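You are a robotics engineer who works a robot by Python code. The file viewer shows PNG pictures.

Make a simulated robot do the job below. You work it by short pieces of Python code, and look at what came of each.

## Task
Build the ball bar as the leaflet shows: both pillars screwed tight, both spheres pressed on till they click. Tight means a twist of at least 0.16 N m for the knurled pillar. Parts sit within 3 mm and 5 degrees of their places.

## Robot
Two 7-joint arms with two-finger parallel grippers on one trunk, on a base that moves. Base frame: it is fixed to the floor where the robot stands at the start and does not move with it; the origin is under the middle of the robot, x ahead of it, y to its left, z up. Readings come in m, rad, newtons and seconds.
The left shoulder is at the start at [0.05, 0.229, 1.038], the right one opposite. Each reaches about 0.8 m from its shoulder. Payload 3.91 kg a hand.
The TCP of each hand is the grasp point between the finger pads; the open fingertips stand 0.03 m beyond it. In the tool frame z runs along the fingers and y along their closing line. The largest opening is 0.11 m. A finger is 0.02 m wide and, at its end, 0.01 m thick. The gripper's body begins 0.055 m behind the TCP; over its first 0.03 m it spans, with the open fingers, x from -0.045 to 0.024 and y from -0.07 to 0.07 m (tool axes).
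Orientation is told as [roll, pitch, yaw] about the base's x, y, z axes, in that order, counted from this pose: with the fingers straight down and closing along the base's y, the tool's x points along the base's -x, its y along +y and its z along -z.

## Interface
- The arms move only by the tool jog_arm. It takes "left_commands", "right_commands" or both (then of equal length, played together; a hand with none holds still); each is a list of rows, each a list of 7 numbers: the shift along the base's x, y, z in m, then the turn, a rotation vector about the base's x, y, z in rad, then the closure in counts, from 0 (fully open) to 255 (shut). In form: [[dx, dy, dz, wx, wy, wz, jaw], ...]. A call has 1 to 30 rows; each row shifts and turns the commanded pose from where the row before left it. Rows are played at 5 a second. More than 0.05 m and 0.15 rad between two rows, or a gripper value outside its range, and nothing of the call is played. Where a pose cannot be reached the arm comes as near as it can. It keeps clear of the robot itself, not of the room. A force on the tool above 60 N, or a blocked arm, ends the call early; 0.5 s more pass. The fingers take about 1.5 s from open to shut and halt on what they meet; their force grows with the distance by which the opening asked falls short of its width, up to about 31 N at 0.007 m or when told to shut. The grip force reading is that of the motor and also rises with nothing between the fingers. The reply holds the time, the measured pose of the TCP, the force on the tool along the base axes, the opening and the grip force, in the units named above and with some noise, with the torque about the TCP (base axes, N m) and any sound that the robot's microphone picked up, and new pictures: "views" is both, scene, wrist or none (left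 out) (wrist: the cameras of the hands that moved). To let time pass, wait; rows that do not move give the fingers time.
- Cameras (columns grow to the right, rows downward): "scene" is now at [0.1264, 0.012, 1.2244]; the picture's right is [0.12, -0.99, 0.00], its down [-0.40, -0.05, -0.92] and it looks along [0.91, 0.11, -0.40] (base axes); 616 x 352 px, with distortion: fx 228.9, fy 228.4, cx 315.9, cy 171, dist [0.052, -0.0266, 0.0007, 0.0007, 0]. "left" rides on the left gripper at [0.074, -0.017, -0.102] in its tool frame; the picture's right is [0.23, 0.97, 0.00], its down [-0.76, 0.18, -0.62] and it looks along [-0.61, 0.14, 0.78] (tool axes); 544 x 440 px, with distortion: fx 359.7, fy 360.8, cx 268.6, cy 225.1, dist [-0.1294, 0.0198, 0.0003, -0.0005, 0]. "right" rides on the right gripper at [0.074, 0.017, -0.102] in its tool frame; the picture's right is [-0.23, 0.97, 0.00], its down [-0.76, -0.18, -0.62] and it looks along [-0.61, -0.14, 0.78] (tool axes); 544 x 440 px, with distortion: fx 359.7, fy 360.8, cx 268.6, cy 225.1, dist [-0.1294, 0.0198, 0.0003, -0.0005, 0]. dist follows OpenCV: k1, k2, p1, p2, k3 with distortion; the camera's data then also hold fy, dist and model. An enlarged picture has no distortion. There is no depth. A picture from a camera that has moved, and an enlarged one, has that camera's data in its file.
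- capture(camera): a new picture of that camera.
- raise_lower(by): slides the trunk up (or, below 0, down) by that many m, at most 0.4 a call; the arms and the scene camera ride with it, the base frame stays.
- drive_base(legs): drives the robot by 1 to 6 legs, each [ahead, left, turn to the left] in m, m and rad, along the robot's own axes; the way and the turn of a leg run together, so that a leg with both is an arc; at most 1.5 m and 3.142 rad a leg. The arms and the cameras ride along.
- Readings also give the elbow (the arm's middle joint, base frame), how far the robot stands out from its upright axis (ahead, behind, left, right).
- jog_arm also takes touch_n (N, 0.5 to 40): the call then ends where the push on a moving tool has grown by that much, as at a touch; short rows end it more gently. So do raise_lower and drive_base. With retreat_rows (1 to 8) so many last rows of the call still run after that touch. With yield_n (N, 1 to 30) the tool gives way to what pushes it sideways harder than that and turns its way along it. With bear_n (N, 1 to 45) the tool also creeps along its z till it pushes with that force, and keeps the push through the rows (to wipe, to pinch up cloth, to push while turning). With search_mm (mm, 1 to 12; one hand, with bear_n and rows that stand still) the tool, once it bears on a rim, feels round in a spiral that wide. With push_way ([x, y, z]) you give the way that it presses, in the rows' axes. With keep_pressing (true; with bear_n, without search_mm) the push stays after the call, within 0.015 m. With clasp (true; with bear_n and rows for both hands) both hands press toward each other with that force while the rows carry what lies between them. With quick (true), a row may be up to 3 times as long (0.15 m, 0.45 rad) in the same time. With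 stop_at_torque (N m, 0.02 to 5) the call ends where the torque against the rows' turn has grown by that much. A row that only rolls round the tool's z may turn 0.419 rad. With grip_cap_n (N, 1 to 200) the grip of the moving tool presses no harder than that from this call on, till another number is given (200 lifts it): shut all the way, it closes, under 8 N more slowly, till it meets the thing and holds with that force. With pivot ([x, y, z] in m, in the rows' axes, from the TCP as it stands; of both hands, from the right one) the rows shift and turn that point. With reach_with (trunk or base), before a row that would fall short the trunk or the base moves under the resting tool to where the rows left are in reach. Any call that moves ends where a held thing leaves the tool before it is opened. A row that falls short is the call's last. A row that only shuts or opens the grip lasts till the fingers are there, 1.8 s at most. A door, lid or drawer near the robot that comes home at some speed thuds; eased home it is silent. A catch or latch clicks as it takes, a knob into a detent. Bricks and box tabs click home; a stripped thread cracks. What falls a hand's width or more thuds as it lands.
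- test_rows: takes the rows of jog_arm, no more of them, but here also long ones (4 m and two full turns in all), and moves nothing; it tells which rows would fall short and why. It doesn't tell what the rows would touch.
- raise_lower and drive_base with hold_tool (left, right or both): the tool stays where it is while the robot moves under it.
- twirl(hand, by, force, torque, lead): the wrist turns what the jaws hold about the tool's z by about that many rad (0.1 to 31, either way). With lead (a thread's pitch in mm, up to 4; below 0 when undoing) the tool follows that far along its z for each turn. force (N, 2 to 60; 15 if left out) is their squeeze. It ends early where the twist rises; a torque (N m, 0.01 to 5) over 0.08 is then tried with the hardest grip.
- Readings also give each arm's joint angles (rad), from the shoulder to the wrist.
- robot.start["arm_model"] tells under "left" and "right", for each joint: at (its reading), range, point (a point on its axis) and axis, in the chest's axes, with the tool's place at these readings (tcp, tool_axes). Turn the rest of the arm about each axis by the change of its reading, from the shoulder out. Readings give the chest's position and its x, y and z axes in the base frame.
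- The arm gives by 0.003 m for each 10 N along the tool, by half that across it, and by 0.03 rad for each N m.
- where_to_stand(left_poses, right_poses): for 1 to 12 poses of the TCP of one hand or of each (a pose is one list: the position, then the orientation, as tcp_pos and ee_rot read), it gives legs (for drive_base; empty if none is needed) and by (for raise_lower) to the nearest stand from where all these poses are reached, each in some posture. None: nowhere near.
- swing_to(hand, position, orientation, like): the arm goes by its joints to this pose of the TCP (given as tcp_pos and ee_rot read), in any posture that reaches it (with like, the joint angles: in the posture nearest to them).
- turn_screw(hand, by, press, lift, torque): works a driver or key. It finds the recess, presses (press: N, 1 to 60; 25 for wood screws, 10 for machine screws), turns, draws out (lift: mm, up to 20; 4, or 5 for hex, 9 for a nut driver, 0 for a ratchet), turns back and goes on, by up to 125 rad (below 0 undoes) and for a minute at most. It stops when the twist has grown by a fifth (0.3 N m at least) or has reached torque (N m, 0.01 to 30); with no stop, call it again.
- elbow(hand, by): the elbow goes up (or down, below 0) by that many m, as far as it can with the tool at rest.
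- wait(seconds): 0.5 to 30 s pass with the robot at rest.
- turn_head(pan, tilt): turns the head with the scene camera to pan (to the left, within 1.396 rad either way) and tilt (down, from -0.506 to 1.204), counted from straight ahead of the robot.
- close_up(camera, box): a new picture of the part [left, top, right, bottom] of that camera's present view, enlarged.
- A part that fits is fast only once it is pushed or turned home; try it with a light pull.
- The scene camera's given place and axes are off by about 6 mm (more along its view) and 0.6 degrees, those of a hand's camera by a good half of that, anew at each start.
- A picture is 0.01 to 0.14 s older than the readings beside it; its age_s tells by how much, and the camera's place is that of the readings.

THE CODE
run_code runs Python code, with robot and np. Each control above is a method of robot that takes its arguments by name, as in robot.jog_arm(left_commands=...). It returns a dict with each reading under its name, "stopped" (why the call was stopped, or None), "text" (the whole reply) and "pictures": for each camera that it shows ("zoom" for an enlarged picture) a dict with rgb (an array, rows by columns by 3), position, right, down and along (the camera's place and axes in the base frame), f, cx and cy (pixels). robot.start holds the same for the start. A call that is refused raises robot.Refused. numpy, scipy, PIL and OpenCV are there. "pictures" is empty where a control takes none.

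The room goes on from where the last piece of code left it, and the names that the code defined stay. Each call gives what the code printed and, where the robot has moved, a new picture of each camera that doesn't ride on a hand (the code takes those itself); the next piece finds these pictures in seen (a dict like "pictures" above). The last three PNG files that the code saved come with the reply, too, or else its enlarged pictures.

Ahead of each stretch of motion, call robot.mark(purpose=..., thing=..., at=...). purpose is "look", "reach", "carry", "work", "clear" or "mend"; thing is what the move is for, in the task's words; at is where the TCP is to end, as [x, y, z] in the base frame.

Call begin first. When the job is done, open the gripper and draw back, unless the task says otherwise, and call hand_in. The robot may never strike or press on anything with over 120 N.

Request:
begin()

```text
The code runs in /workdir/runs/start0.
time_s: 0.0
left_tcp_pos: [0.3351, 0.2467, 1.1015]
left_ee_rot: [0.001, 0.001, 0.0]
left_ft_force: [0.1, -0.3, 0.6]
left_torque: [0.04, 0.01, -0.01]
left_gripper_width: 0.1098
left_gripper_force: 0.1
left_joint angles: [-0.169, 2.363, 0.688, 1.923, 2.443, -1.618, 0.731]
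left_elbow: [0.1049, 0.435, 1.2648]
right_tcp_pos: [0.4043, -0.0995, 1.1676]
right_ee_rot: [0.0, -0.001, -0.001]
right_ft_force: [-0.8, -0.4, 0.0]
right_torque: [-0.03, 0.0, -0.02]
right_gripper_width: 0.1101
right_gripper_force: 0.1
right_joint angles: [2.238, 0.414, -1.47, 1.388, -0.988, 2.011, -2.0]
right_elbow: [0.2767, -0.3366, 1.2199]
trunk travel left (down, up): [-0.258, 0.245]
robot x, y, heading: [-0.0008, -0.0013, 0.004]
stands out: [0.45, 0.295, 0.512, 0.4]
chest position: [0.0002, -0.0001, 1.0373]
chest axes: [[1.0, 0.0, 0.0], [0.0, 1.0, 0.0], [0.0, 0.0, 1.0]]
head pan, tilt: [0.124, 0.41]
at 0 s; pictures: scene
```

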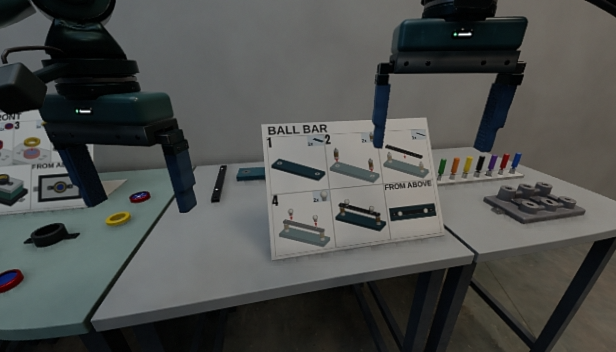

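```python
from PIL import Image
import json
print({k:(v if k not in ('pictures','text') else None) for k,v in robot.start.items()})
def save(p,name):
    Image.fromarray(p['rgb']).save(name)
r=robot.close_up(camera='scene',box=[255,110,455,265])
print(r['text']); print({k:v for k,v in r['pictures']['zoom'].items() if k!='rgb'}, r['pictures']['zoom']['rgb'].shape)
save(r['pictures']['zoom'],'a.png')
r=robot.capture(camera='left'); save(r['pictures']['left'],'b.png')
r=robot.capture(camera='right'); save(r['pictures']['right'],'c.png')
```

```text
{'stopped': None, 'text': None, 'time_s': 0.0, 'left_tcp_pos': [0.3351, 0.2467, 1.1015], 'left_ee_rot': [0.001, 0.001, 0.0], 'left_ft_force': [0.1, -0.3, 0.6], 'left_torque': [0.04, 0.01, -0.01], 'left_gripper_width': 0.1098, 'left_gripper_force': 0.1, 'left_joint angles': [-0.169, 2.363, 0.688, 1.923, 2.443, -1.618, 0.731], 'left_elbow': [0.1049, 0.435, 1.2648], 'right_tcp_pos': [0.4043, -0.0995, 1.1676], 'right_ee_rot': [0.0, -0.001, -0.001], 'right_ft_force': [-0.8, -0.4, 0.0], 'right_torque': [-0.03, 0.0, -0.02], 'right_gripper_width': 0.1101, 'right_gripper_force': 0.1, 'right_joint angles': [2.238, 0.414, -1.47, 1.388, -0.988, 2.011, -2.0], 'right_elbow': [0.2767, -0.3366, 1.2199], 'trunk travel left (down, up)': [-0.258, 0.245], 'robot x, y, heading': [-0.0008, -0.0013, 0.004], 'stands out': [0.45, 0.295, 0.512, 0.4], 'chest position': [0.0002, -0.0001, 1.0373], 'chest axes': [[1.0, 0.0, 0.0], [0.0, 1.0, 0.0], [0.0, 0.0, 1.0]], 'head pan, tilt': [0.124, 0.41], 'pictures': None, 'arm_model': {'left': {'at': [-0.16912, 2.36405, 0.68714, 1.9237, 2.44416, -1.61722, 0.73147], 'range': [[-1.15192, 2.96706], [-0.40143, 2.56563], [-2.56563, 2.56563], [0.03491, 2.51327], [-2.86234, 2.86234], [-2.00713, 2.00713], [-3.00197, 3.00197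]], 'point': [[0.05, 0.1646, 0.0], [0.05, 0.229, 0.0], [0.0611, 0.2942, 0.0653], [0.1039, 0.4374, 0.2239], [0.1834, 0.3835, 0.2437], [0.3351, 0.2475, 0.2533], [0.3351, 0.2475, 0.1983]], 'axis': [[0.0, -1.0, 0.0], [0.9857, 0.0, -0.1682], [-0.1199, -0.7016, -0.7024], [0.534, 0.5509, -0.6414], [-0.7439, 0.6667, -0.0468], [-0.6674, -0.7447, -0.0003], [-0.0004, 0.0, 1.0]], 'slides': [False, False, False, False, False, False, False], 'tcp': [0.3352, 0.2475, 0.0633], 'tool_axes': [[-1.0, -0.0008, -0.0004], [-0.0008, 1.0, 0.0], [0.0004, 0.0, -1.0]]}, 'right': {'at': [2.23838, 0.41312, -1.46869, 1.38736, -0.98803, 2.00992, -1.9998], 'range': [[-1.15192, 2.96706], [-0.40143, 2.56563], [-2.56563, 2.56563], [0.03491, 2.51327], [-2.86234, 2.86234], [-2.00713, 2.00713], [-3.00197, 3.00197]], 'point': [[0.05, -0.1646, 0.0], [0.05, -0.229, 0.0], [0.1169, -0.2663, 0.0527], [0.278, -0.3352, 0.1823], [0.3275, -0.2675, 0.2331], [0.4045, -0.0996, 0.3198], [0.4045, -0.0996, 0.2648]], 'axis': [[0.0, -1.0, 0.0], [0.619, 0.0, -0.7854], [0.7193, -0.4014, 0.567], [-0.6479, -0.0933, 0.756], [0.3776, 0.8226, 0.4251], [-0.9089, 0.4169, 0.0005], [-0.0005, 0.0001, -1.0]], 'slides': [False, False, False, False, False, False, False], 'tcp': [0.4044, -0.0996, 0.1298], 'tool_axes': [[-1.0, 0.001, 0.0005], [0.001, 1.0, 0.0001], [-0.0005, 0.0001, -1.0]]}}}
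2.29 times; it has an f, cx and cy of its own
{'position': array([0.1264, 0.012 , 1.2244]), 'right': array([ 0.123 , -0.9924,  0.    ]), 'down': array([-0.3957, -0.049 , -0.9171]), 'along': array([ 0.9101,  0.1128, -0.3987]), 'f': 524.2, 'cx': 220.7, 'cy': 139.2, 'age_s': 0.017} (353, 616, 3)
at 0 s; pictures: a.png, b.png, c.png
```

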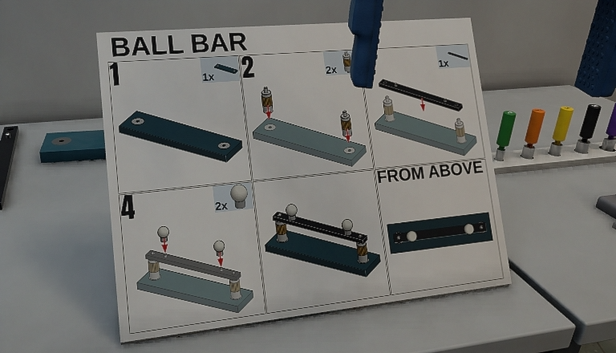

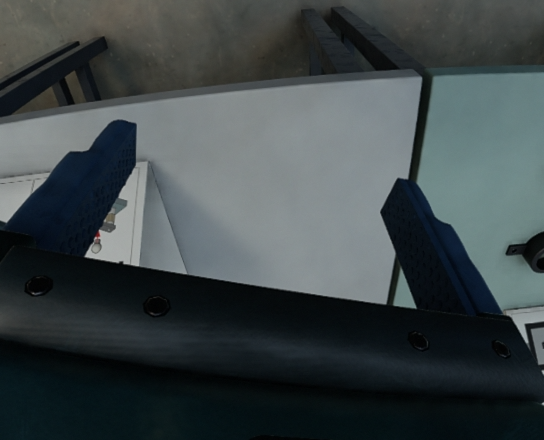

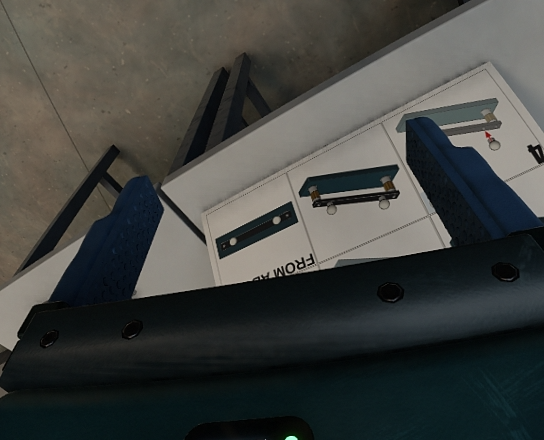

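```python
def zoom(box,name,cam='scene'):
    r=robot.close_up(camera=cam,box=box)
    p=r['pictures']['zoom']
    save(p,name); return p
zoom([265,125,385,195],'a.png')
zoom([340,120,445,185],'b.png')
zoom([268,185,388,255],'c.png')
```

```text
at 0 s; pictures: a.png, b.png, c.png
```

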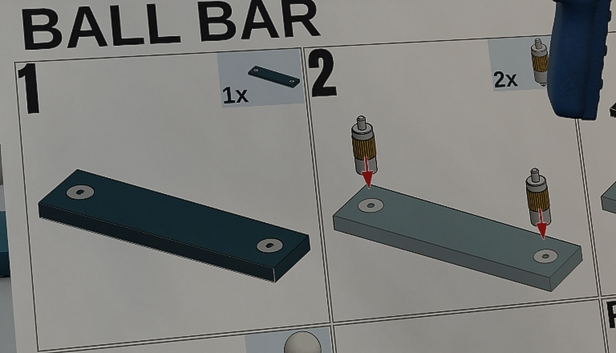

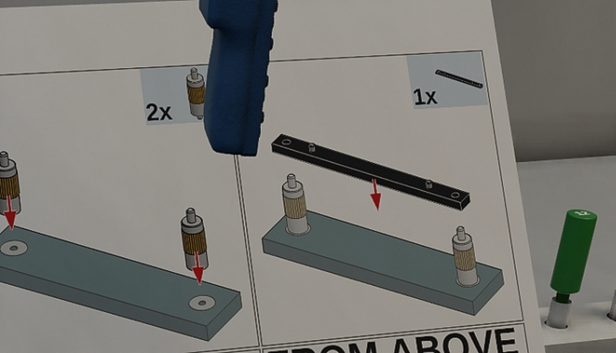

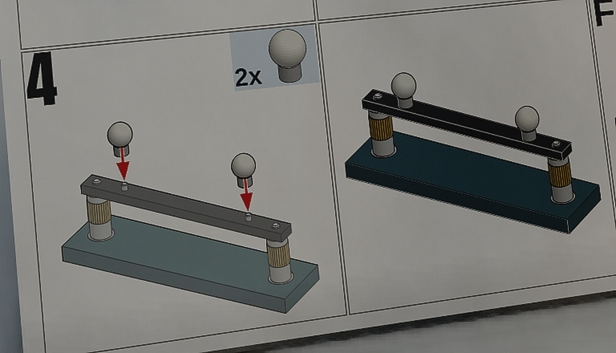

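```python
zoom([345,180,450,240],'a.png')
zoom([185,150,290,210],'b.png')
zoom([420,135,616,245],'c.png')
```

```text
at 0 s; pictures: a.png, b.png, c.png
```

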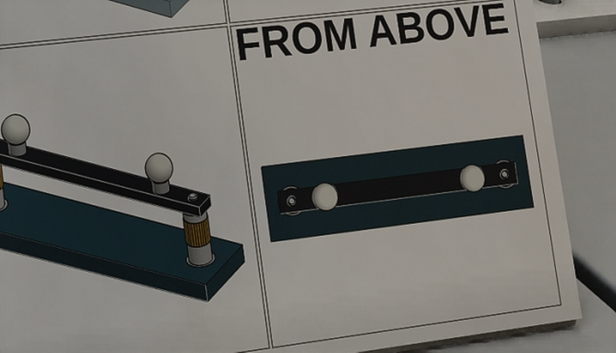

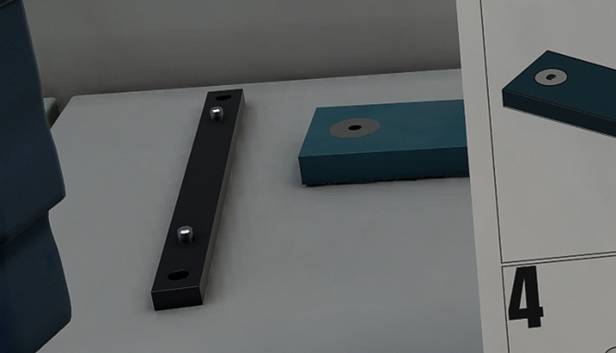

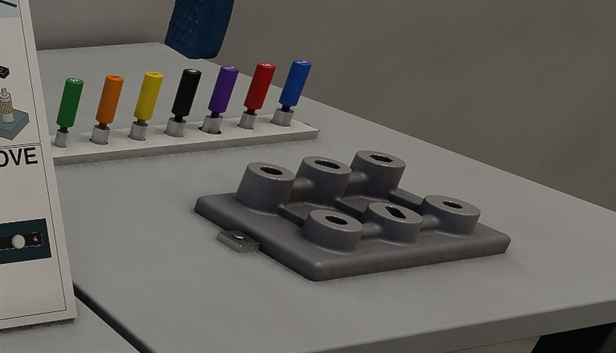

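```python
import cv2
from scipy.spatial.transform import Rotation as Rot
S=robot.capture(camera='scene')['pictures']['scene']
L=robot.capture(camera='left')['pictures']['left']
Rr=robot.capture(camera='right')['pictures']['right']
for p in (S,L,Rr): print({k:v for k,v in p.items() if k!='rgb'})
def ray(p,u,v):
    fx=p['f']; fy=p.get('fy',fx)
    K=np.array([[fx,0,p['cx']],[0,fy,p['cy']],[0,0,1.]])
    d=np.array(p.get('dist',[0,0,0,0,0]),float)
    x,y=cv2.undistortPointsIter(np.array([[[u,v]]],float),K,d,None,None,(3,100,1e-9))[0,0]
    w=x*np.array(p['right'])+y*np.array(p['down'])+np.array(p['along'])
    return np.array(p['position'],float),w/np.linalg.norm(w)
def onz(p,u,v,z):
    o,w=ray(p,u,v); return o+w*(z-o[2])/w[2]
def tri(obs):
    A=np.zeros((3,3));b=np.zeros(3)
    rs=[ray(*o) for o in obs]
    for o,w in rs:
        M=np.eye(3)-np.outer(w,w);A+=M;b+=M@o
    X=np.linalg.solve(A,b)
    return X,[np.linalg.norm(np.cross(X-o,w)) for o,w in rs]
def proj(p,X):
    fx=p['f']; fy=p.get('fy',fx)
    K=np.array([[fx,0,p['cx']],[0,fy,p['cy']],[0,0,1.]])
    d=np.array(p.get('dist',[0,0,0,0,0]),float)
    X=np.atleast_2d(np.array(X,float))-np.array(p['position'])
    c=np.stack([X@np.array(p['right']),X@np.array(p['down']),X@np.array(p['along'])],1)
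    return cv2.projectPoints(c,np.zeros(3),np.zeros(3),K,d)[0][:,0]
np.set_printoptions(precision=4,suppress=True)
print('corner left',tri([(S,92,320),(L,421,77)]))
print('corner right',tri([(S,474,254),(Rr,161,190)]))
print('leaf bl',tri([(S,272,259),(Rr,489,62),(L,149,162)]))
print('leaf br',tri([(S,444,233),(Rr,202,213)]))
Image.fromarray(S['rgb']).resize((1232,704),Image.LANCZOS).save('a.png')
```

```text
{'position': array([0.1264, 0.012 , 1.2244]), 'right': array([ 0.123 , -0.9924,  0.    ]), 'down': array([-0.3957, -0.049 , -0.9171]), 'along': array([ 0.9101,  0.1128, -0.3987]), 'f': 228.9, 'cx': 315.9, 'cy': 171.0, 'fy': 228.4, 'dist': array([ 0.052 , -0.0266,  0.0007,  0.0007,  0.    ]), 'model': 'radial', 'age_s': 0.017}
{'position': array([0.2613, 0.2308, 1.203 ]), 'right': array([-2.274e-01,  9.739e-01,  7.000e-04]), 'down': array([0.7625, 0.1775, 0.6222]), 'along': array([ 0.6058,  0.1419, -0.7829]), 'f': 359.7, 'cx': 268.6, 'cy': 225.1, 'fy': 360.8, 'dist': array([-0.1294,  0.0198,  0.0003, -0.0005,  0.    ]), 'model': 'radial', 'age_s': 0.033}
{'position': array([ 0.3291, -0.0837,  1.2707]), 'right': array([2.281e-01, 9.736e-01, 9.000e-04]), 'down': array([ 0.7607, -0.1788,  0.6239]), 'along': array([ 0.6076, -0.1416, -0.7815]), 'f': 359.7, 'cx': 268.6, 'cy': 225.1, 'fy': 360.8, 'dist': array([-0.1294,  0.0198,  0.0003, -0.0005,  0.    ]), 'model': 'radial', 'age_s': 0.02}
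corner left (array([0.3197, 0.3879, 0.8683]), [np.float64(0.002934199257307505), np.float64(0.0029341992573074967)])
corner right (array([ 0.5578, -0.2843,  0.8573]), [np.float64(0.004845898058807927), np.float64(0.00484589805880787)])
leaf bl (array([0.4751, 0.1451, 0.8614]), [np.float64(0.006156216829620939), np.float64(0.0041503193425482185), np.float64(0.004298180215446012)])
leaf br (array([ 0.5951, -0.2337,  0.8777]), [np.float64(0.005319229025310812), np.float64(0.005319229025310764)])
at 0 s; pictures: a.png
```

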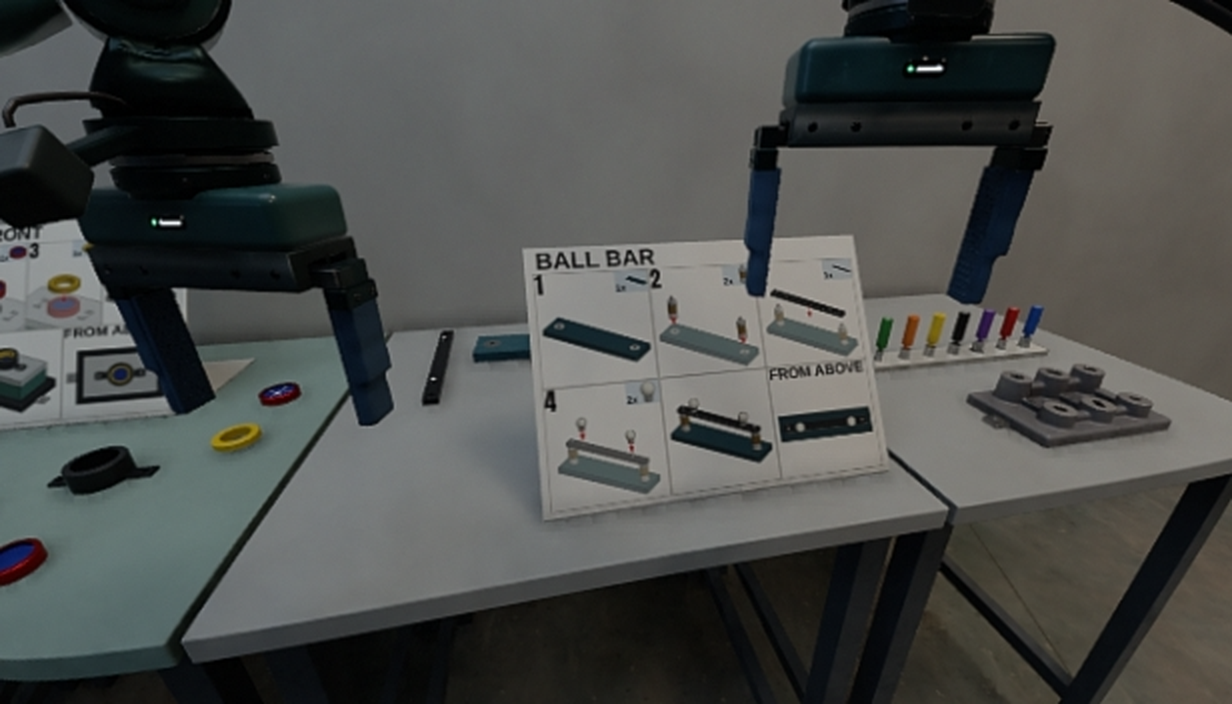

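```python
zt=0.865
for n,(u,v) in dict(fl=(92,320),fr=(474,254),bl=(196,166),bar_near=(215,202),bar_far=(223,166),base_c=(237,180),base_hole=(246,171),rt_back=(472,147),rt_front=(616,226),leaf_bl=(272,259),leaf_br=(444,233),lt_back=(130,171),lt_front=(40,330)).items():
    print(n,onz(S,u,v,zt))
for u,v in [(600,242),(580,244),(560,250),(533,350),(440,350)]:
    print('floor',onz(S,u,v,0))
zoom([430,190,616,352],'a.png')
zoom([130,240,460,352],'b.png')
```

```text
fl [0.3237 0.3893 0.865 ]
fr [ 0.5495 -0.2731  0.865 ]
bl [0.9379 0.6081 0.865 ]
bar_near [0.6795 0.3837 0.865 ]
bar_far [0.9514 0.4997 0.865 ]
base_c [0.8314 0.3852 0.865 ]
base_hole [0.9132 0.3858 0.865 ]
rt_back [ 1.3486 -0.6338  0.865 ]
rt_front [ 0.6959 -0.6783  0.865 ]
leaf_bl [0.4795 0.1478 0.865 ]
leaf_br [ 0.6137 -0.2373  0.865 ]
lt_back [0.8594 0.8264 0.865 ]
lt_front [0.2953 0.4548 0.865 ]
floor [ 1.8237 -1.995   0.    ]
floor [ 1.7824 -1.8138  0.    ]
floor [ 1.6931 -1.6057  0.    ]
floor [ 0.9282 -0.9274  0.    ]
floor [ 0.877  -0.4875  0.    ]
at 0 s; pictures: a.png, b.png
```

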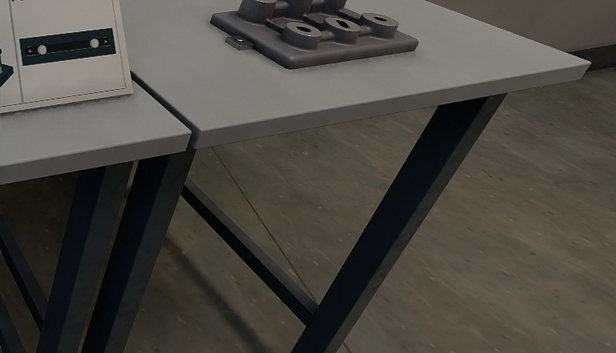

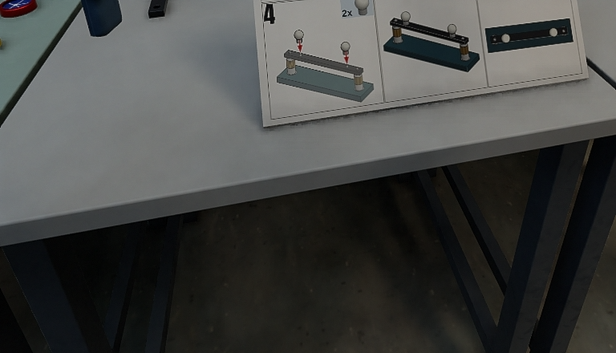

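```python
robot.mark(purpose='look',thing='way round the tables to the ball bar parts',at=[0.4043,-0.0995,1.1676])
r=robot.turn_head(pan=-1.1,tilt=0.45); SR=r['pictures']['scene']
def big(p,name,s=2): 
    h,w=p['rgb'].shape[:2]; Image.fromarray(p['rgb']).resize((w*s,h*s),Image.LANCZOS).save(name)
big(SR,'a.png')
r=robot.turn_head(pan=1.2,tilt=0.45); SL=r['pictures']['scene']
big(SL,'b.png')
print(r['text'])
```

```text
time_s: 4.3
left_tcp_pos: [0.3351, 0.2467, 1.1015]
left_ee_rot: [0.001, 0.001, 0.0]
left_ft_force: [-0.5, 0.7, 0.3]
left_torque: [0.0, 0.0, -0.03]
left_gripper_width: 0.1098
left_gripper_force: 0.1
left_joint angles: [-0.169, 2.363, 0.688, 1.923, 2.443, -1.618, 0.731]
left_elbow: [0.1049, 0.435, 1.2648]
right_tcp_pos: [0.4043, -0.0995, 1.1676]
right_ee_rot: [0.0, -0.001, -0.001]
right_ft_force: [-0.8, -0.2, -0.5]
right_torque: [0.01, 0.04, -0.02]
right_gripper_width: 0.1101
right_gripper_force: 0.1
right_joint angles: [2.238, 0.414, -1.47, 1.388, -0.988, 2.011, -2.0]
right_elbow: [0.2767, -0.3366, 1.2199]
trunk travel left (down, up): [-0.258, 0.245]
robot x, y, heading: [-0.0008, -0.0013, 0.004]
stands out: [0.45, 0.295, 0.512, 0.4]
chest position: [0.0002, -0.0001, 1.0373]
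chest axes: [[1.0, 0.0, 0.0], [0.0, 1.0, 0.0], [0.0, 0.0, 1.0]]
head pan, tilt: [1.201, 0.45]
at 4 s; pictures: scene, a.png, b.png
```

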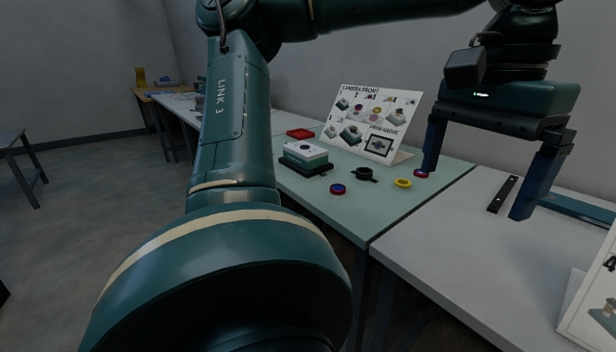

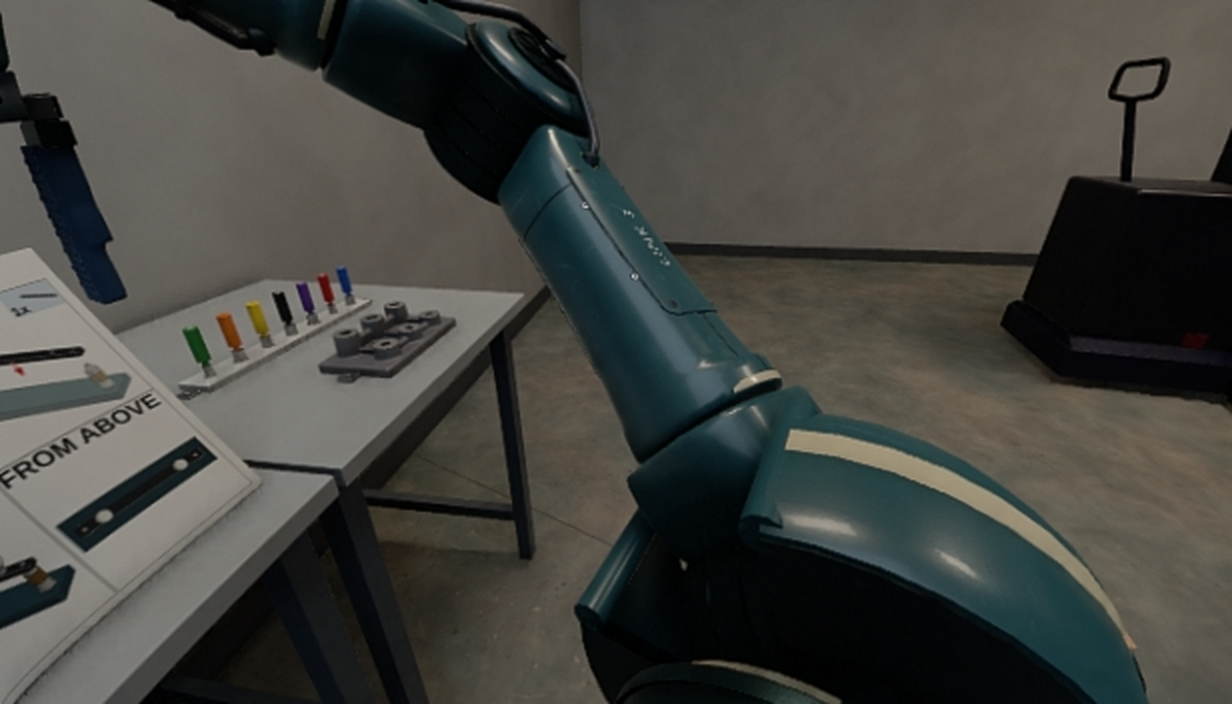

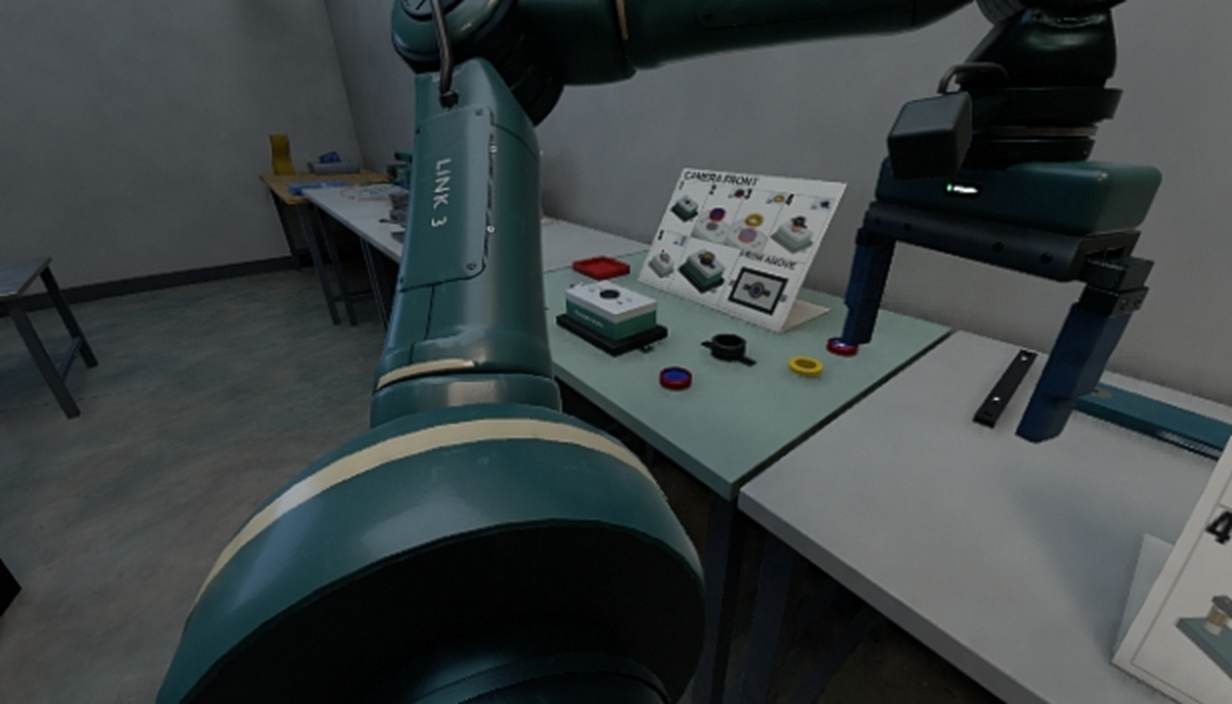

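```python
th=np.arctan2(0.5495-0.3237,0.3893+0.2731); print(np.degrees(th))
def T(X,th=None):
    th=TH if th is None else th
    X=np.array(X,float); c,s=np.cos(th),np.sin(th)
    return np.array([c*X[0]+s*X[1],-s*X[0]+c*X[1],X[2]])
TH=th
for u,v in [(512,338),(550,295),(420,447),(235,660)]:
    print('wall',T(onz(SR,u/2,v/2,0)))
for n,(u,v) in dict(fl=(92,320),fr=(474,254),bl=(196,166),bar_near=(215,202),bar_far=(223,166),base_c=(237,180),base_hole=(246,171),rt_back=(472,147),rt_front=(616,226),leaf_bl=(272,259),leaf_br=(444,233),lt_back=(130,171),lt_front=(40,330)).items():
    print(n,T(onz(S,u,v,zt)))
print({k:v for k,v in SL.items() if k!='rgb'})
print({k:v for k,v in SR.items() if k!='rgb'})
X,e=tri([(S,426.5,117.5),(SR,27/2,249/2)]);print('leaf tr',T(X),e)
X,e=tri([(S,92,320),(SL,739/2,490/2)]);print('fl',T(X),e)
X,e=tri([(S,474,254),(SR,333/2,477/2)]);print('fr',T(X),e)
print('foot',T(onz(SL,1145/2,535/2,zt)),T(onz(SL,1114/2,663/2,zt)))
zoom([470,160,616,245],'a.png')
```

```text
18.823301073870386
wall [ 1.146  -2.5631  0.    ]
wall [ 1.1482 -3.3573  0.    ]
wall [ 1.123  -1.4992  0.    ]
wall [ 1.1199 -0.666   0.    ]
fl [0.432  0.2641 0.865 ]
fr [ 0.4321 -0.4358  0.865 ]
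bl [1.0839 0.273  0.865 ]
bar_near [0.767 0.144 0.865]
bar_far [1.0617 0.1661 0.865 ]
base_c [0.9112 0.0963 0.865 ]
base_hole [0.9889 0.0706 0.865 ]
rt_back [ 1.072 -1.035  0.865]
rt_front [ 0.4398 -0.8665  0.865 ]
leaf_bl [ 0.5015 -0.0148  0.865 ]
leaf_br [ 0.5043 -0.4226  0.865 ]
lt_back [1.0801 0.5049 0.865 ]
lt_front [0.4263 0.3352 0.865 ]
{'position': array([0.0644, 0.0906, 1.2206]), 'right': array([ 0.9324, -0.3615,  0.    ]), 'down': array([-0.1571, -0.4052, -0.9006]), 'along': array([ 0.3256,  0.8397, -0.4346]), 'f': 228.9, 'cx': 315.9, 'cy': 171.0, 'fy': 228.4, 'dist': array([ 0.052 , -0.0266,  0.0007,  0.0007,  0.    ]), 'model': 'radial', 'age_s': 0.023}
{'position': array([ 0.0733, -0.0867,  1.2206]), 'right': array([-0.8915, -0.453 ,  0.    ]), 'down': array([-0.1968,  0.3873, -0.9007]), 'along': array([ 0.408 , -0.803 , -0.4344]), 'f': 228.9, 'cx': 315.9, 'cy': 171.0, 'fy': 228.4, 'dist': array([ 0.052 , -0.0266,  0.0007,  0.0007,  0.    ]), 'model': 'radial', 'age_s': 0.032}
leaf tr [ 0.7193 -0.4793  1.1011] [np.float64(0.0013148582226823154), np.float64(0.0013148582226823733)]
fl [0.5011 0.3312 0.7796] [np.float64(0.0033422783378493155), np.float64(0.0033422783378493294)]
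fr [ 0.4932 -0.5164  0.7961] [np.float64(0.0019162441687880665), np.float64(0.0019162441687879893)]
foot [ 0.665  -0.0017  0.865 ] [ 0.4872 -0.0035  0.865 ]
at 4 s; pictures: a.png
```

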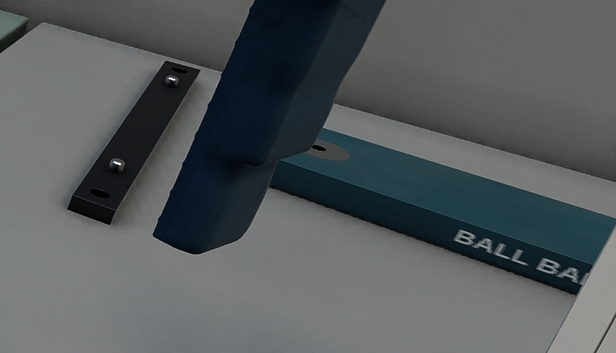

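```python
SL2=robot.capture(camera='scene')['pictures']['scene']
print(np.abs(SL2['rgb'].astype(int)-SL['rgb']).mean())
robot.mark(purpose='look',thing='ball bar parts behind the leaflet',at=[0.4043,-0.0995,1.41])
r=robot.raise_lower(by=0.243)
print(r['stopped'],r['trunk travel left (down, up)'],r['chest position'])
r=robot.turn_head(pan=0.2,tilt=1.0); S2=r['pictures']['scene']
big(S2,'a.png')
L2=robot.capture(camera='left')['pictures']['left']; R2=robot.capture(camera='right')['pictures']['right']
save(L2,'b.png');save(R2,'c.png')
print(r['text'])
```

```text
0.7990395021645021
None [-0.501, 0.002] [0.0002, -0.0003, 1.2807]
time_s: 9.6
left_tcp_pos: [0.3359, 0.2481, 1.3445]
left_ee_rot: [0.001, 0.001, 0.0]
left_ft_force: [-0.9, 0.0, 0.3]
left_torque: [0.03, -0.02, -0.01]
left_gripper_width: 0.1098
left_gripper_force: 0.0
left_joint angles: [-0.166, 2.365, 0.684, 1.923, 2.445, -1.618, 0.73]
left_elbow: [0.1027, 0.438, 1.5016]
right_tcp_pos: [0.4046, -0.0995, 1.4106]
right_ee_rot: [0.0, -0.001, -0.001]
right_ft_force: [-1.4, 0.3, -0.6]
right_torque: [-0.01, -0.04, -0.01]
right_gripper_width: 0.1101
right_gripper_force: 0.0
right_joint angles: [2.239, 0.414, -1.47, 1.386, -0.988, 2.011, -2.0]
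right_elbow: [0.2777, -0.3333, 1.4622]
trunk travel left (down, up): [-0.501, 0.002]
robot x, y, heading: [-0.0008, -0.0013, 0.004]
stands out: [0.449, 0.295, 0.512, 0.4]
chest position: [0.0001, -0.0004, 1.2808]
chest axes: [[1.0, 0.0, 0.0], [0.0, 1.0, 0.0], [0.0, 0.0, 1.0]]
head pan, tilt: [0.199, 1.0]
at 10 s; pictures: scene, a.png, b.png, c.png
```

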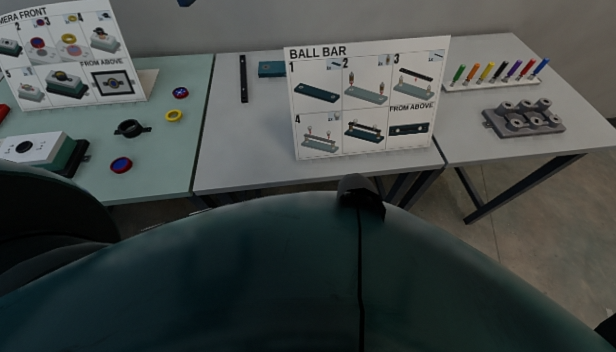

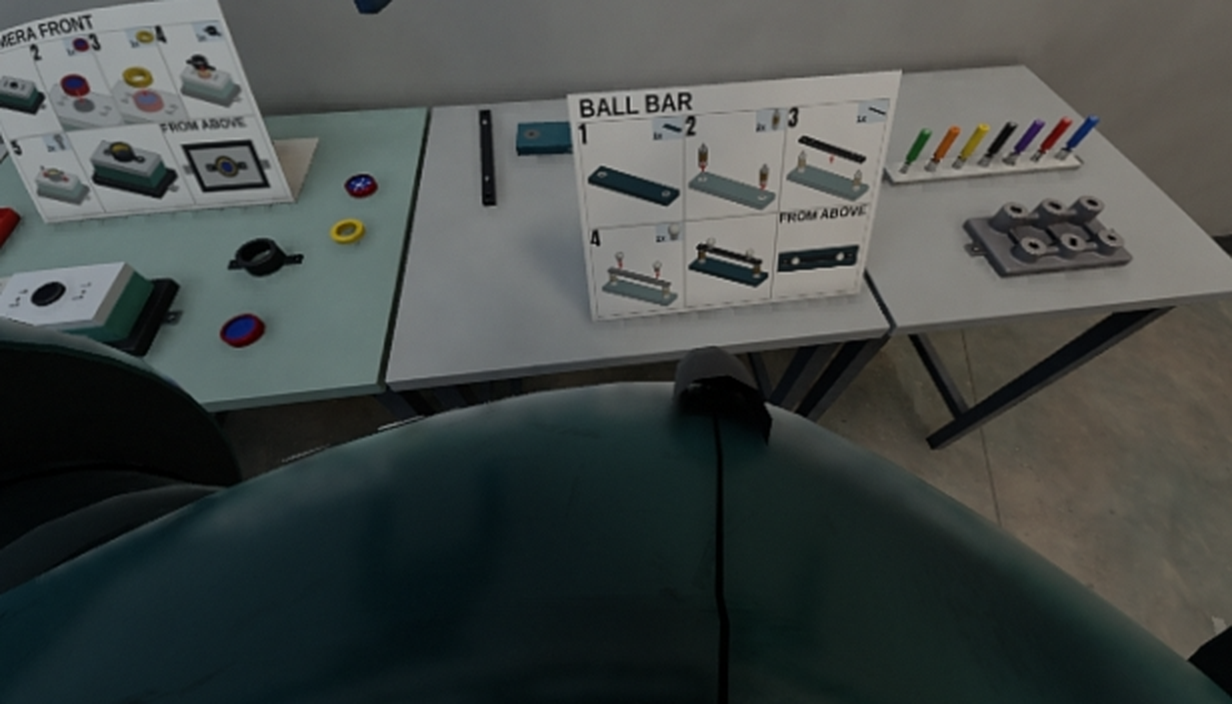

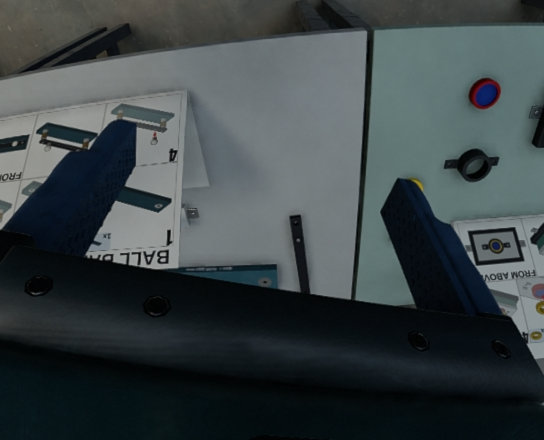

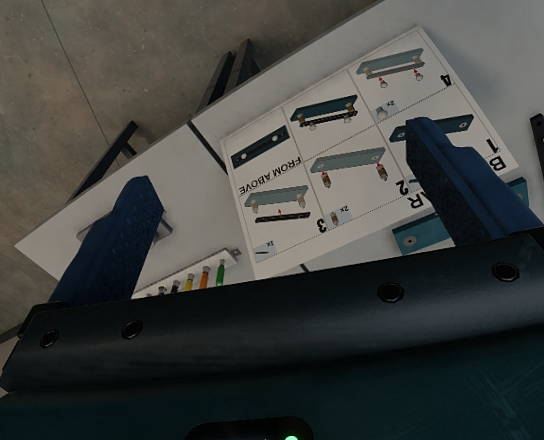

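```python
ZL=zoom([160,170,320,300],'a.png','left')
ZR=zoom([370,160,544,300],'b.png','right')
def pt(n,obs):
    X,e=tri(obs); print(n,T(X),np.round(e,4)); return X
pt('fl',[(S,92,320),(L,421,77),(S2,193,191.5),(L2,367,31)])
pt('fr',[(S,474,254),(Rr,161,190),(S2,444.5,164),(R2,190,122)])
pt('leaf tl',[(S,261.5,124.5),(S2,284,47.5)])
pt('leaf tr',[(S,426.5,117.5),(S2,450.5,35.5),(R2,255,279)])
pt('leaf bl',[(S,272,259),(S2,296.5,160),(L2,187,90),(R2,420,25)])
pt('bar near',[(S,215,200.5),(S2,244.5,102),(L2,295,215.5)])
print('bracket',T(onz(L2,192,214,zt)))
print('foot',T(onz(L2,208,186,zt)))
print('hole L',T(onz(L2,264,283,zt+0.025)),T(onz(S2,267,67,zt+0.025)),T(onz(S,246,171,zt+0.025)))
print('hole R',T(onz(R2,410,241,zt+0.025)))
```

```text
fl [0.4289 0.2681 0.8648] [0.0051 0.0017 0.0015 0.0027]
fr [ 0.4384 -0.4535  0.8499] [0.006  0.0047 0.0068 0.0049]
leaf tl [ 0.638  -0.0146  1.1176] [0.0006 0.0006]
leaf tr [ 0.6416 -0.4249  1.1141] [0.0038 0.0037 0.0066]
leaf bl [ 0.4925 -0.0152  0.8712] [0.0017 0.0025 0.0032 0.0037]
bar near [0.7547 0.1421 0.8764] [0.0022 0.0013 0.0011]
bracket [ 0.738 -0.064  0.865]
foot [ 0.6758 -0.0181  0.865 ]
hole L [0.928  0.0626 0.89  ] [0.9252 0.0612 0.89  ] [0.9287 0.0636 0.89  ]
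hole R [ 0.9242 -0.1915  0.89  ]
at 10 s; pictures: a.png, b.png
```

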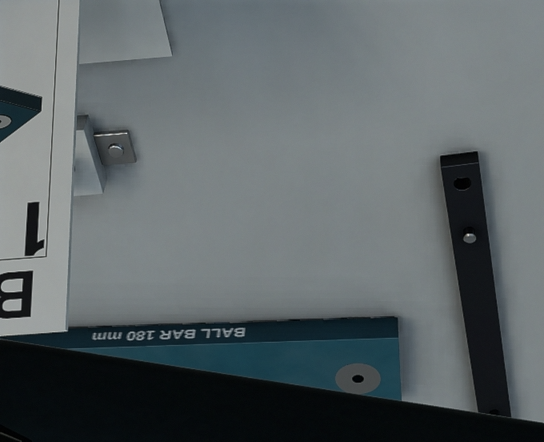

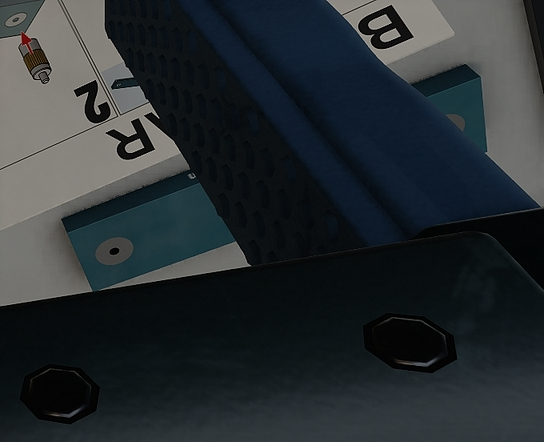

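```python
def B(X): return T(X,-TH)
def poses(pts,yaw): return [list(B(p))+[0,0,yaw] for p in pts]
pts=[[0.927,0.062,0.93],[0.927,-0.19,0.93],[0.89,0.155,0.90],[0.74,-0.12,0.92],[0.74,-0.28,0.92]]
for yaw in (TH,TH+1.57,TH-1.57):
  for h in ('left','right'):
    try:
        r=robot.where_to_stand(**{h+'_poses':poses(pts,yaw)})
        print(h,round(yaw,2),r['text'])
    except Exception as e: print(e)
for u,v in [(932,445)]:
    print('leg foot',T(onz(S2,u/2,v/2,0)))
print('leg foot SR',T(onz(SR,526/2,557/2,0)),T(onz(SR,523/2,294/2,zt)))
```

```text
left 0.33 legs: [[0.225, 0.0, 0.0], [0.0, 0.0, -1.047]]
by: -0.2
right 0.33 legs: [[0.225, 0.0, 0.0], [0.0, 0.0, 1.571]]
by: -0.2
left 1.9 legs: [[0.225, 0.0, 0.0], [0.0, 0.0, -1.047]]
by: -0.2
right 1.9 legs: [[0.225, 0.0, 0.0], [0.0, 0.0, 1.571]]
by: -0.2
left -1.24 legs: [[0.225, 0.0, 0.0], [0.0, 0.0, -1.047]]
by: -0.2
right -1.24 legs: [[0.225, 0.0, 0.0], [0.0, 0.0, 1.571]]
by: -0.2
leg foot [ 0.4958 -1.0252  0.    ]
leg foot SR [ 0.5062 -1.0496  0.    ] [ 0.4265 -1.0505  0.865 ]
at 10 s; pictures: scene
```

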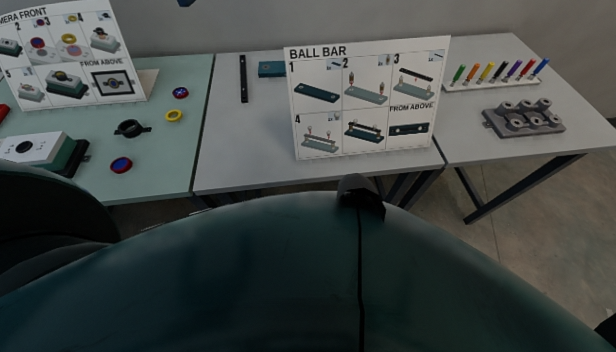

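```python
def legs_end(legs,start=(0,0,0)):
    x,y,h=start
    for a,l,t in legs:
        n=200
        for i in range(n):
            hh=h+t*(i+.5)/n
            x+=(a*np.cos(hh)-l*np.sin(hh))/n; y+=(a*np.sin(hh)+l*np.cos(hh))/n
        h+=t
    return x,y,h
def ask(**k):
    r=robot.where_to_stand(**k)
    if r.get('legs') is None: return r['text']
    x,y,h=legs_end(r['legs'])
    return r['legs'],r['by'],T([x,y,0])[:2],round(np.degrees(h-TH))
for X in (0.75,0.8,0.85,0.9,0.95,1.0):
    print('both',X,ask(left_poses=poses([[X,0.062,0.93]],TH),right_poses=poses([[X,-0.19,0.93]],TH)))
for X in (0.9,0.95,1.0,1.05,1.1,1.15):
    print('right',X,ask(right_poses=poses([[X,-0.09,0.93]],TH)))
```

```text
both 0.75 ([[0.225, 0.075, 0.0], [0.0, 0.0, 0.262]], -0.1, array([ 0.2372, -0.0016]), -4)
both 0.8 ([[0.3, 0.0, 0.0], [0.0, 0.0, 0.262]], -0.1, array([ 0.284 , -0.0968]), -4)
both 0.85 ([[0.3, 0.0, 0.0], [0.0, 0.0, 0.262]], -0.1, array([ 0.284 , -0.0968]), -4)
both 0.9 legs: None
by: None
both 0.95 legs: None
by: None
both 1.0 legs: None
by: None
right 0.9 ([[0.225, 0.0, 0.0], [0.0, 0.0, 1.571]], 0.0, array([ 0.213 , -0.0726]), 71)
right 0.95 ([[0.225, 0.0, 0.0], [0.0, 0.0, 1.571]], -0.1, array([ 0.213 , -0.0726]), 71)
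right 1.0 ([[0.225, 0.0, 0.0], [0.0, 0.0, 1.571]], -0.1, array([ 0.213 , -0.0726]), 71)
right 1.05 legs: None
by: None
right 1.1 legs: None
by: None
right 1.15 legs: None
by: None
at 10 s; pictures: scene
```

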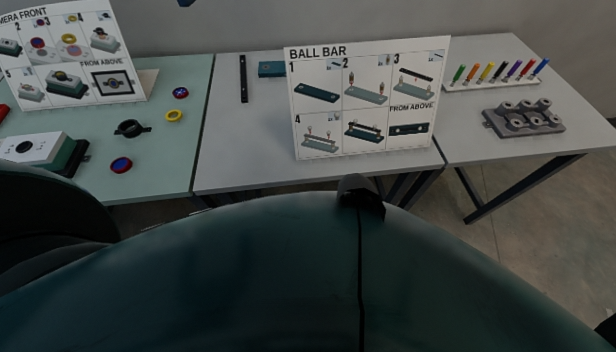

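```python
print('open floor',ask(right_poses=poses([[-0.2,-1.6,0.93]],TH)))
for Y in (-0.45,-0.35,-0.25,-0.15,0.0,0.1,0.2,0.3):
  for X in (0.96,1.0,1.03):
    print('right',X,Y,ask(right_poses=poses([[X,Y,0.98]],TH)))
AM=robot.start['arm_model']
def fk(hand,q,chest_p=np.zeros(3),chest_R=np.eye(3)):
    m=AM[hand]; R=np.eye(3); t=np.zeros(3); pts=[]; axs=[]
    for i in range(7):
        p=np.array(m['point'][i]); a=np.array(m['axis'][i]); a=a/np.linalg.norm(a)
        pts.append(chest_p+chest_R@(R@p+t)); axs.append(chest_R@R@a)
        Ri=Rot.from_rotvec(a*(q[i]-m['at'][i])).as_matrix()
        t=t+R@(p-Ri@p); R=R@Ri
    tcp=chest_p+chest_R@(R@np.array(m['tcp'])+t)
    Rt=chest_R@R@np.array(m['tool_axes']).T
    return tcp,Rt,np.array(pts),np.array(axs)
print(fk('right',[0,0,0,0,0,0,0])); print(fk('left',[0,0,0,0,0,0,0]))
```

```text
open floor ([[0.225, -0.9, 0.0]], 0.0, array([-0.0774, -0.9245]), -19)
right 0.96 -0.45 legs: None
by: None
right 1.0 -0.45 legs: None
by: None
right 1.03 -0.45 legs: None
by: None
right 0.96 -0.35 ([[0.225, 0.0, 0.0], [0.0, 0.0, 1.047]], -0.1, array([ 0.213 , -0.0726]), 41)
right 1.0 -0.35 legs: None
by: None
right 1.03 -0.35 legs: None
by: None
right 0.96 -0.25 ([[0.225, 0.0, 0.0], [0.0, 0.0, 1.571]], -0.1, array([ 0.213 , -0.0726]), 71)
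right 1.0 -0.25 ([[0.225, 0.0, 0.0], [0.0, 0.0, 1.571]], -0.1, array([ 0.213 , -0.0726]), 71)
right 1.03 -0.25 legs: None
by: None
right 0.96 -0.15 ([[0.225, 0.0, 0.0], [0.0, 0.0, 1.571]], -0.1, array([ 0.213 , -0.0726]), 71)
right 1.0 -0.15 ([[0.225, 0.0, 0.0], [0.0, 0.0, 1.571]], -0.1, array([ 0.213 , -0.0726]), 71)
right 1.03 -0.15 legs: None
by: None
right 0.96 0.0 ([[0.225, 0.0, 0.0], [0.0, 0.0, 1.571]], -0.1, array([ 0.213 , -0.0726]), 71)
right 1.0 0.0 ([[0.225, 0.0, 0.0], [0.0, 0.0, 1.571]], -0.1, array([ 0.213 , -0.0726]), 71)
right 1.03 0.0 legs: None
by: None
right 0.96 0.1 ([[0.225, 0.0, 0.0], [0.0, 0.0, 1.571]], -0.1, array([ 0.213 , -0.0726]), 71)
right 1.0 0.1 legs: None
by: None
right 1.03 0.1 legs: None
by: None
right 0.96 0.2 legs: None
by: None
right 1.0 0.2 legs: None
by: None
right 1.03 0.2 legs: None
by: None
right 0.96 0.3 legs: None
by: None
right 1.0 0.3 legs: None
by: None
right 1.03 0.3 legs: None
by: None
(array([ 0.0499, -0.229 , -0.8   ]), array([[-1.    , -0.0001, -0.    ],
       [-0.0001,  1.    ,  0.0001],
       [ 0.    ,  0.0001, -1.    ]]), array([[ 0.05  , -0.1646,  0.    ],
       [ 0.05  , -0.229 ,  0.    ],
       [ 0.05  , -0.229 , -0.093 ],
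       [ 0.0699, -0.229 , -0.31  ],
       [ 0.0499, -0.229 , -0.406 ],
       [ 0.0499, -0.229 , -0.61  ],
       [ 0.0499, -0.229 , -0.665 ]]), array([[ 0.    , -1.    ,  0.    ],
       [-1.    ,  0.    ,  0.0001],
       [-0.    ,  0.0001, -1.    ],
       [ 0.0001, -1.    , -0.0001],
       [-0.0001,  0.0002, -1.    ],
       [ 0.    , -1.    , -0.0001],
       [-0.    ,  0.0001, -1.    ]]))
(array([ 0.0502,  0.2288, -0.7999]), array([[-1.    ,  0.0001,  0.0001],
       [ 0.0001,  1.    , -0.0001],
       [-0.0001, -0.0001, -1.    ]]), array([[ 0.05  ,  0.1646,  0.    ],
       [ 0.05  ,  0.229 ,  0.    ],
       [ 0.05  ,  0.229 , -0.0929],
       [ 0.07  ,  0.229 , -0.3099],
       [ 0.05  ,  0.2289, -0.4059],
       [ 0.0501,  0.2289, -0.6099],
       [ 0.0501,  0.2288, -0.6649]]), array([[ 0.    , -1.    ,  0.    ],
       [ 1.    ,  0.    ,  0.0001],
       [-0.0001,  0.0001,  1.    ],
       [-0.0001, -1.    ,  0.0001],
       [-0.0002,  0.    ,  1.    ],
       [-0.0002, -1.    ,  0.    ],
       [-0.0001,  0.0001,  1.    ]]))
at 10 s; pictures: scene
```

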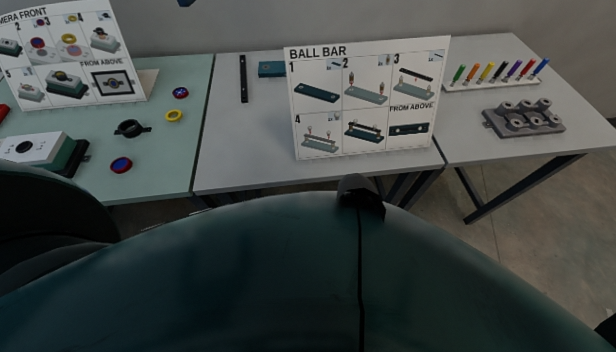

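```python
robot.mark(purpose='reach',thing='first pillar',at=[0.63,-0.1,1.41])
r=robot.drive_base(legs=[[0.225,0.0,0.0]],touch_n=8)
print(r['text'])
S3=r['pictures']['scene']
L3=robot.capture(camera='left')['pictures']['left']; R3=robot.capture(camera='right')['pictures']['right']
big(L3,'b.png');big(R3,'c.png')
```

```text
time_s: 14.5
left_tcp_pos: [0.5579, 0.2489, 1.3441]
left_ee_rot: [0.001, 0.001, 0.002]
left_ft_force: [0.3, -0.1, -0.2]
left_torque: [0.01, 0.0, 0.03]
left_gripper_width: 0.1098
left_gripper_force: 0.1
left_joint angles: [-0.166, 2.365, 0.686, 1.923, 2.445, -1.618, 0.73]
left_elbow: [0.3247, 0.4362, 1.5045]
right_tcp_pos: [0.6255, -0.1, 1.4101]
right_ee_rot: [0.0, -0.001, 0.001]
right_ft_force: [0.3, -0.2, 0.2]
right_torque: [-0.01, -0.01, 0.03]
right_gripper_width: 0.1101
right_gripper_force: 0.1
right_joint angles: [2.239, 0.414, -1.47, 1.386, -0.988, 2.011, -2.0]
right_elbow: [0.5027, -0.332, 1.4603]
trunk travel left (down, up): [-0.501, 0.002]
robot x, y, heading: [0.2203, 0.0014, -0.001]
stands out: [0.449, 0.295, 0.512, 0.4]
chest position: [0.222, 0.0005, 1.28]
chest axes: [[1.0, 0.0015, 0.0002], [-0.0015, 1.0, 0.0], [-0.0002, 0.0, 1.0]]
head pan, tilt: [0.199, 1.0]
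at 14 s; pictures: scene, b.png, c.png
```

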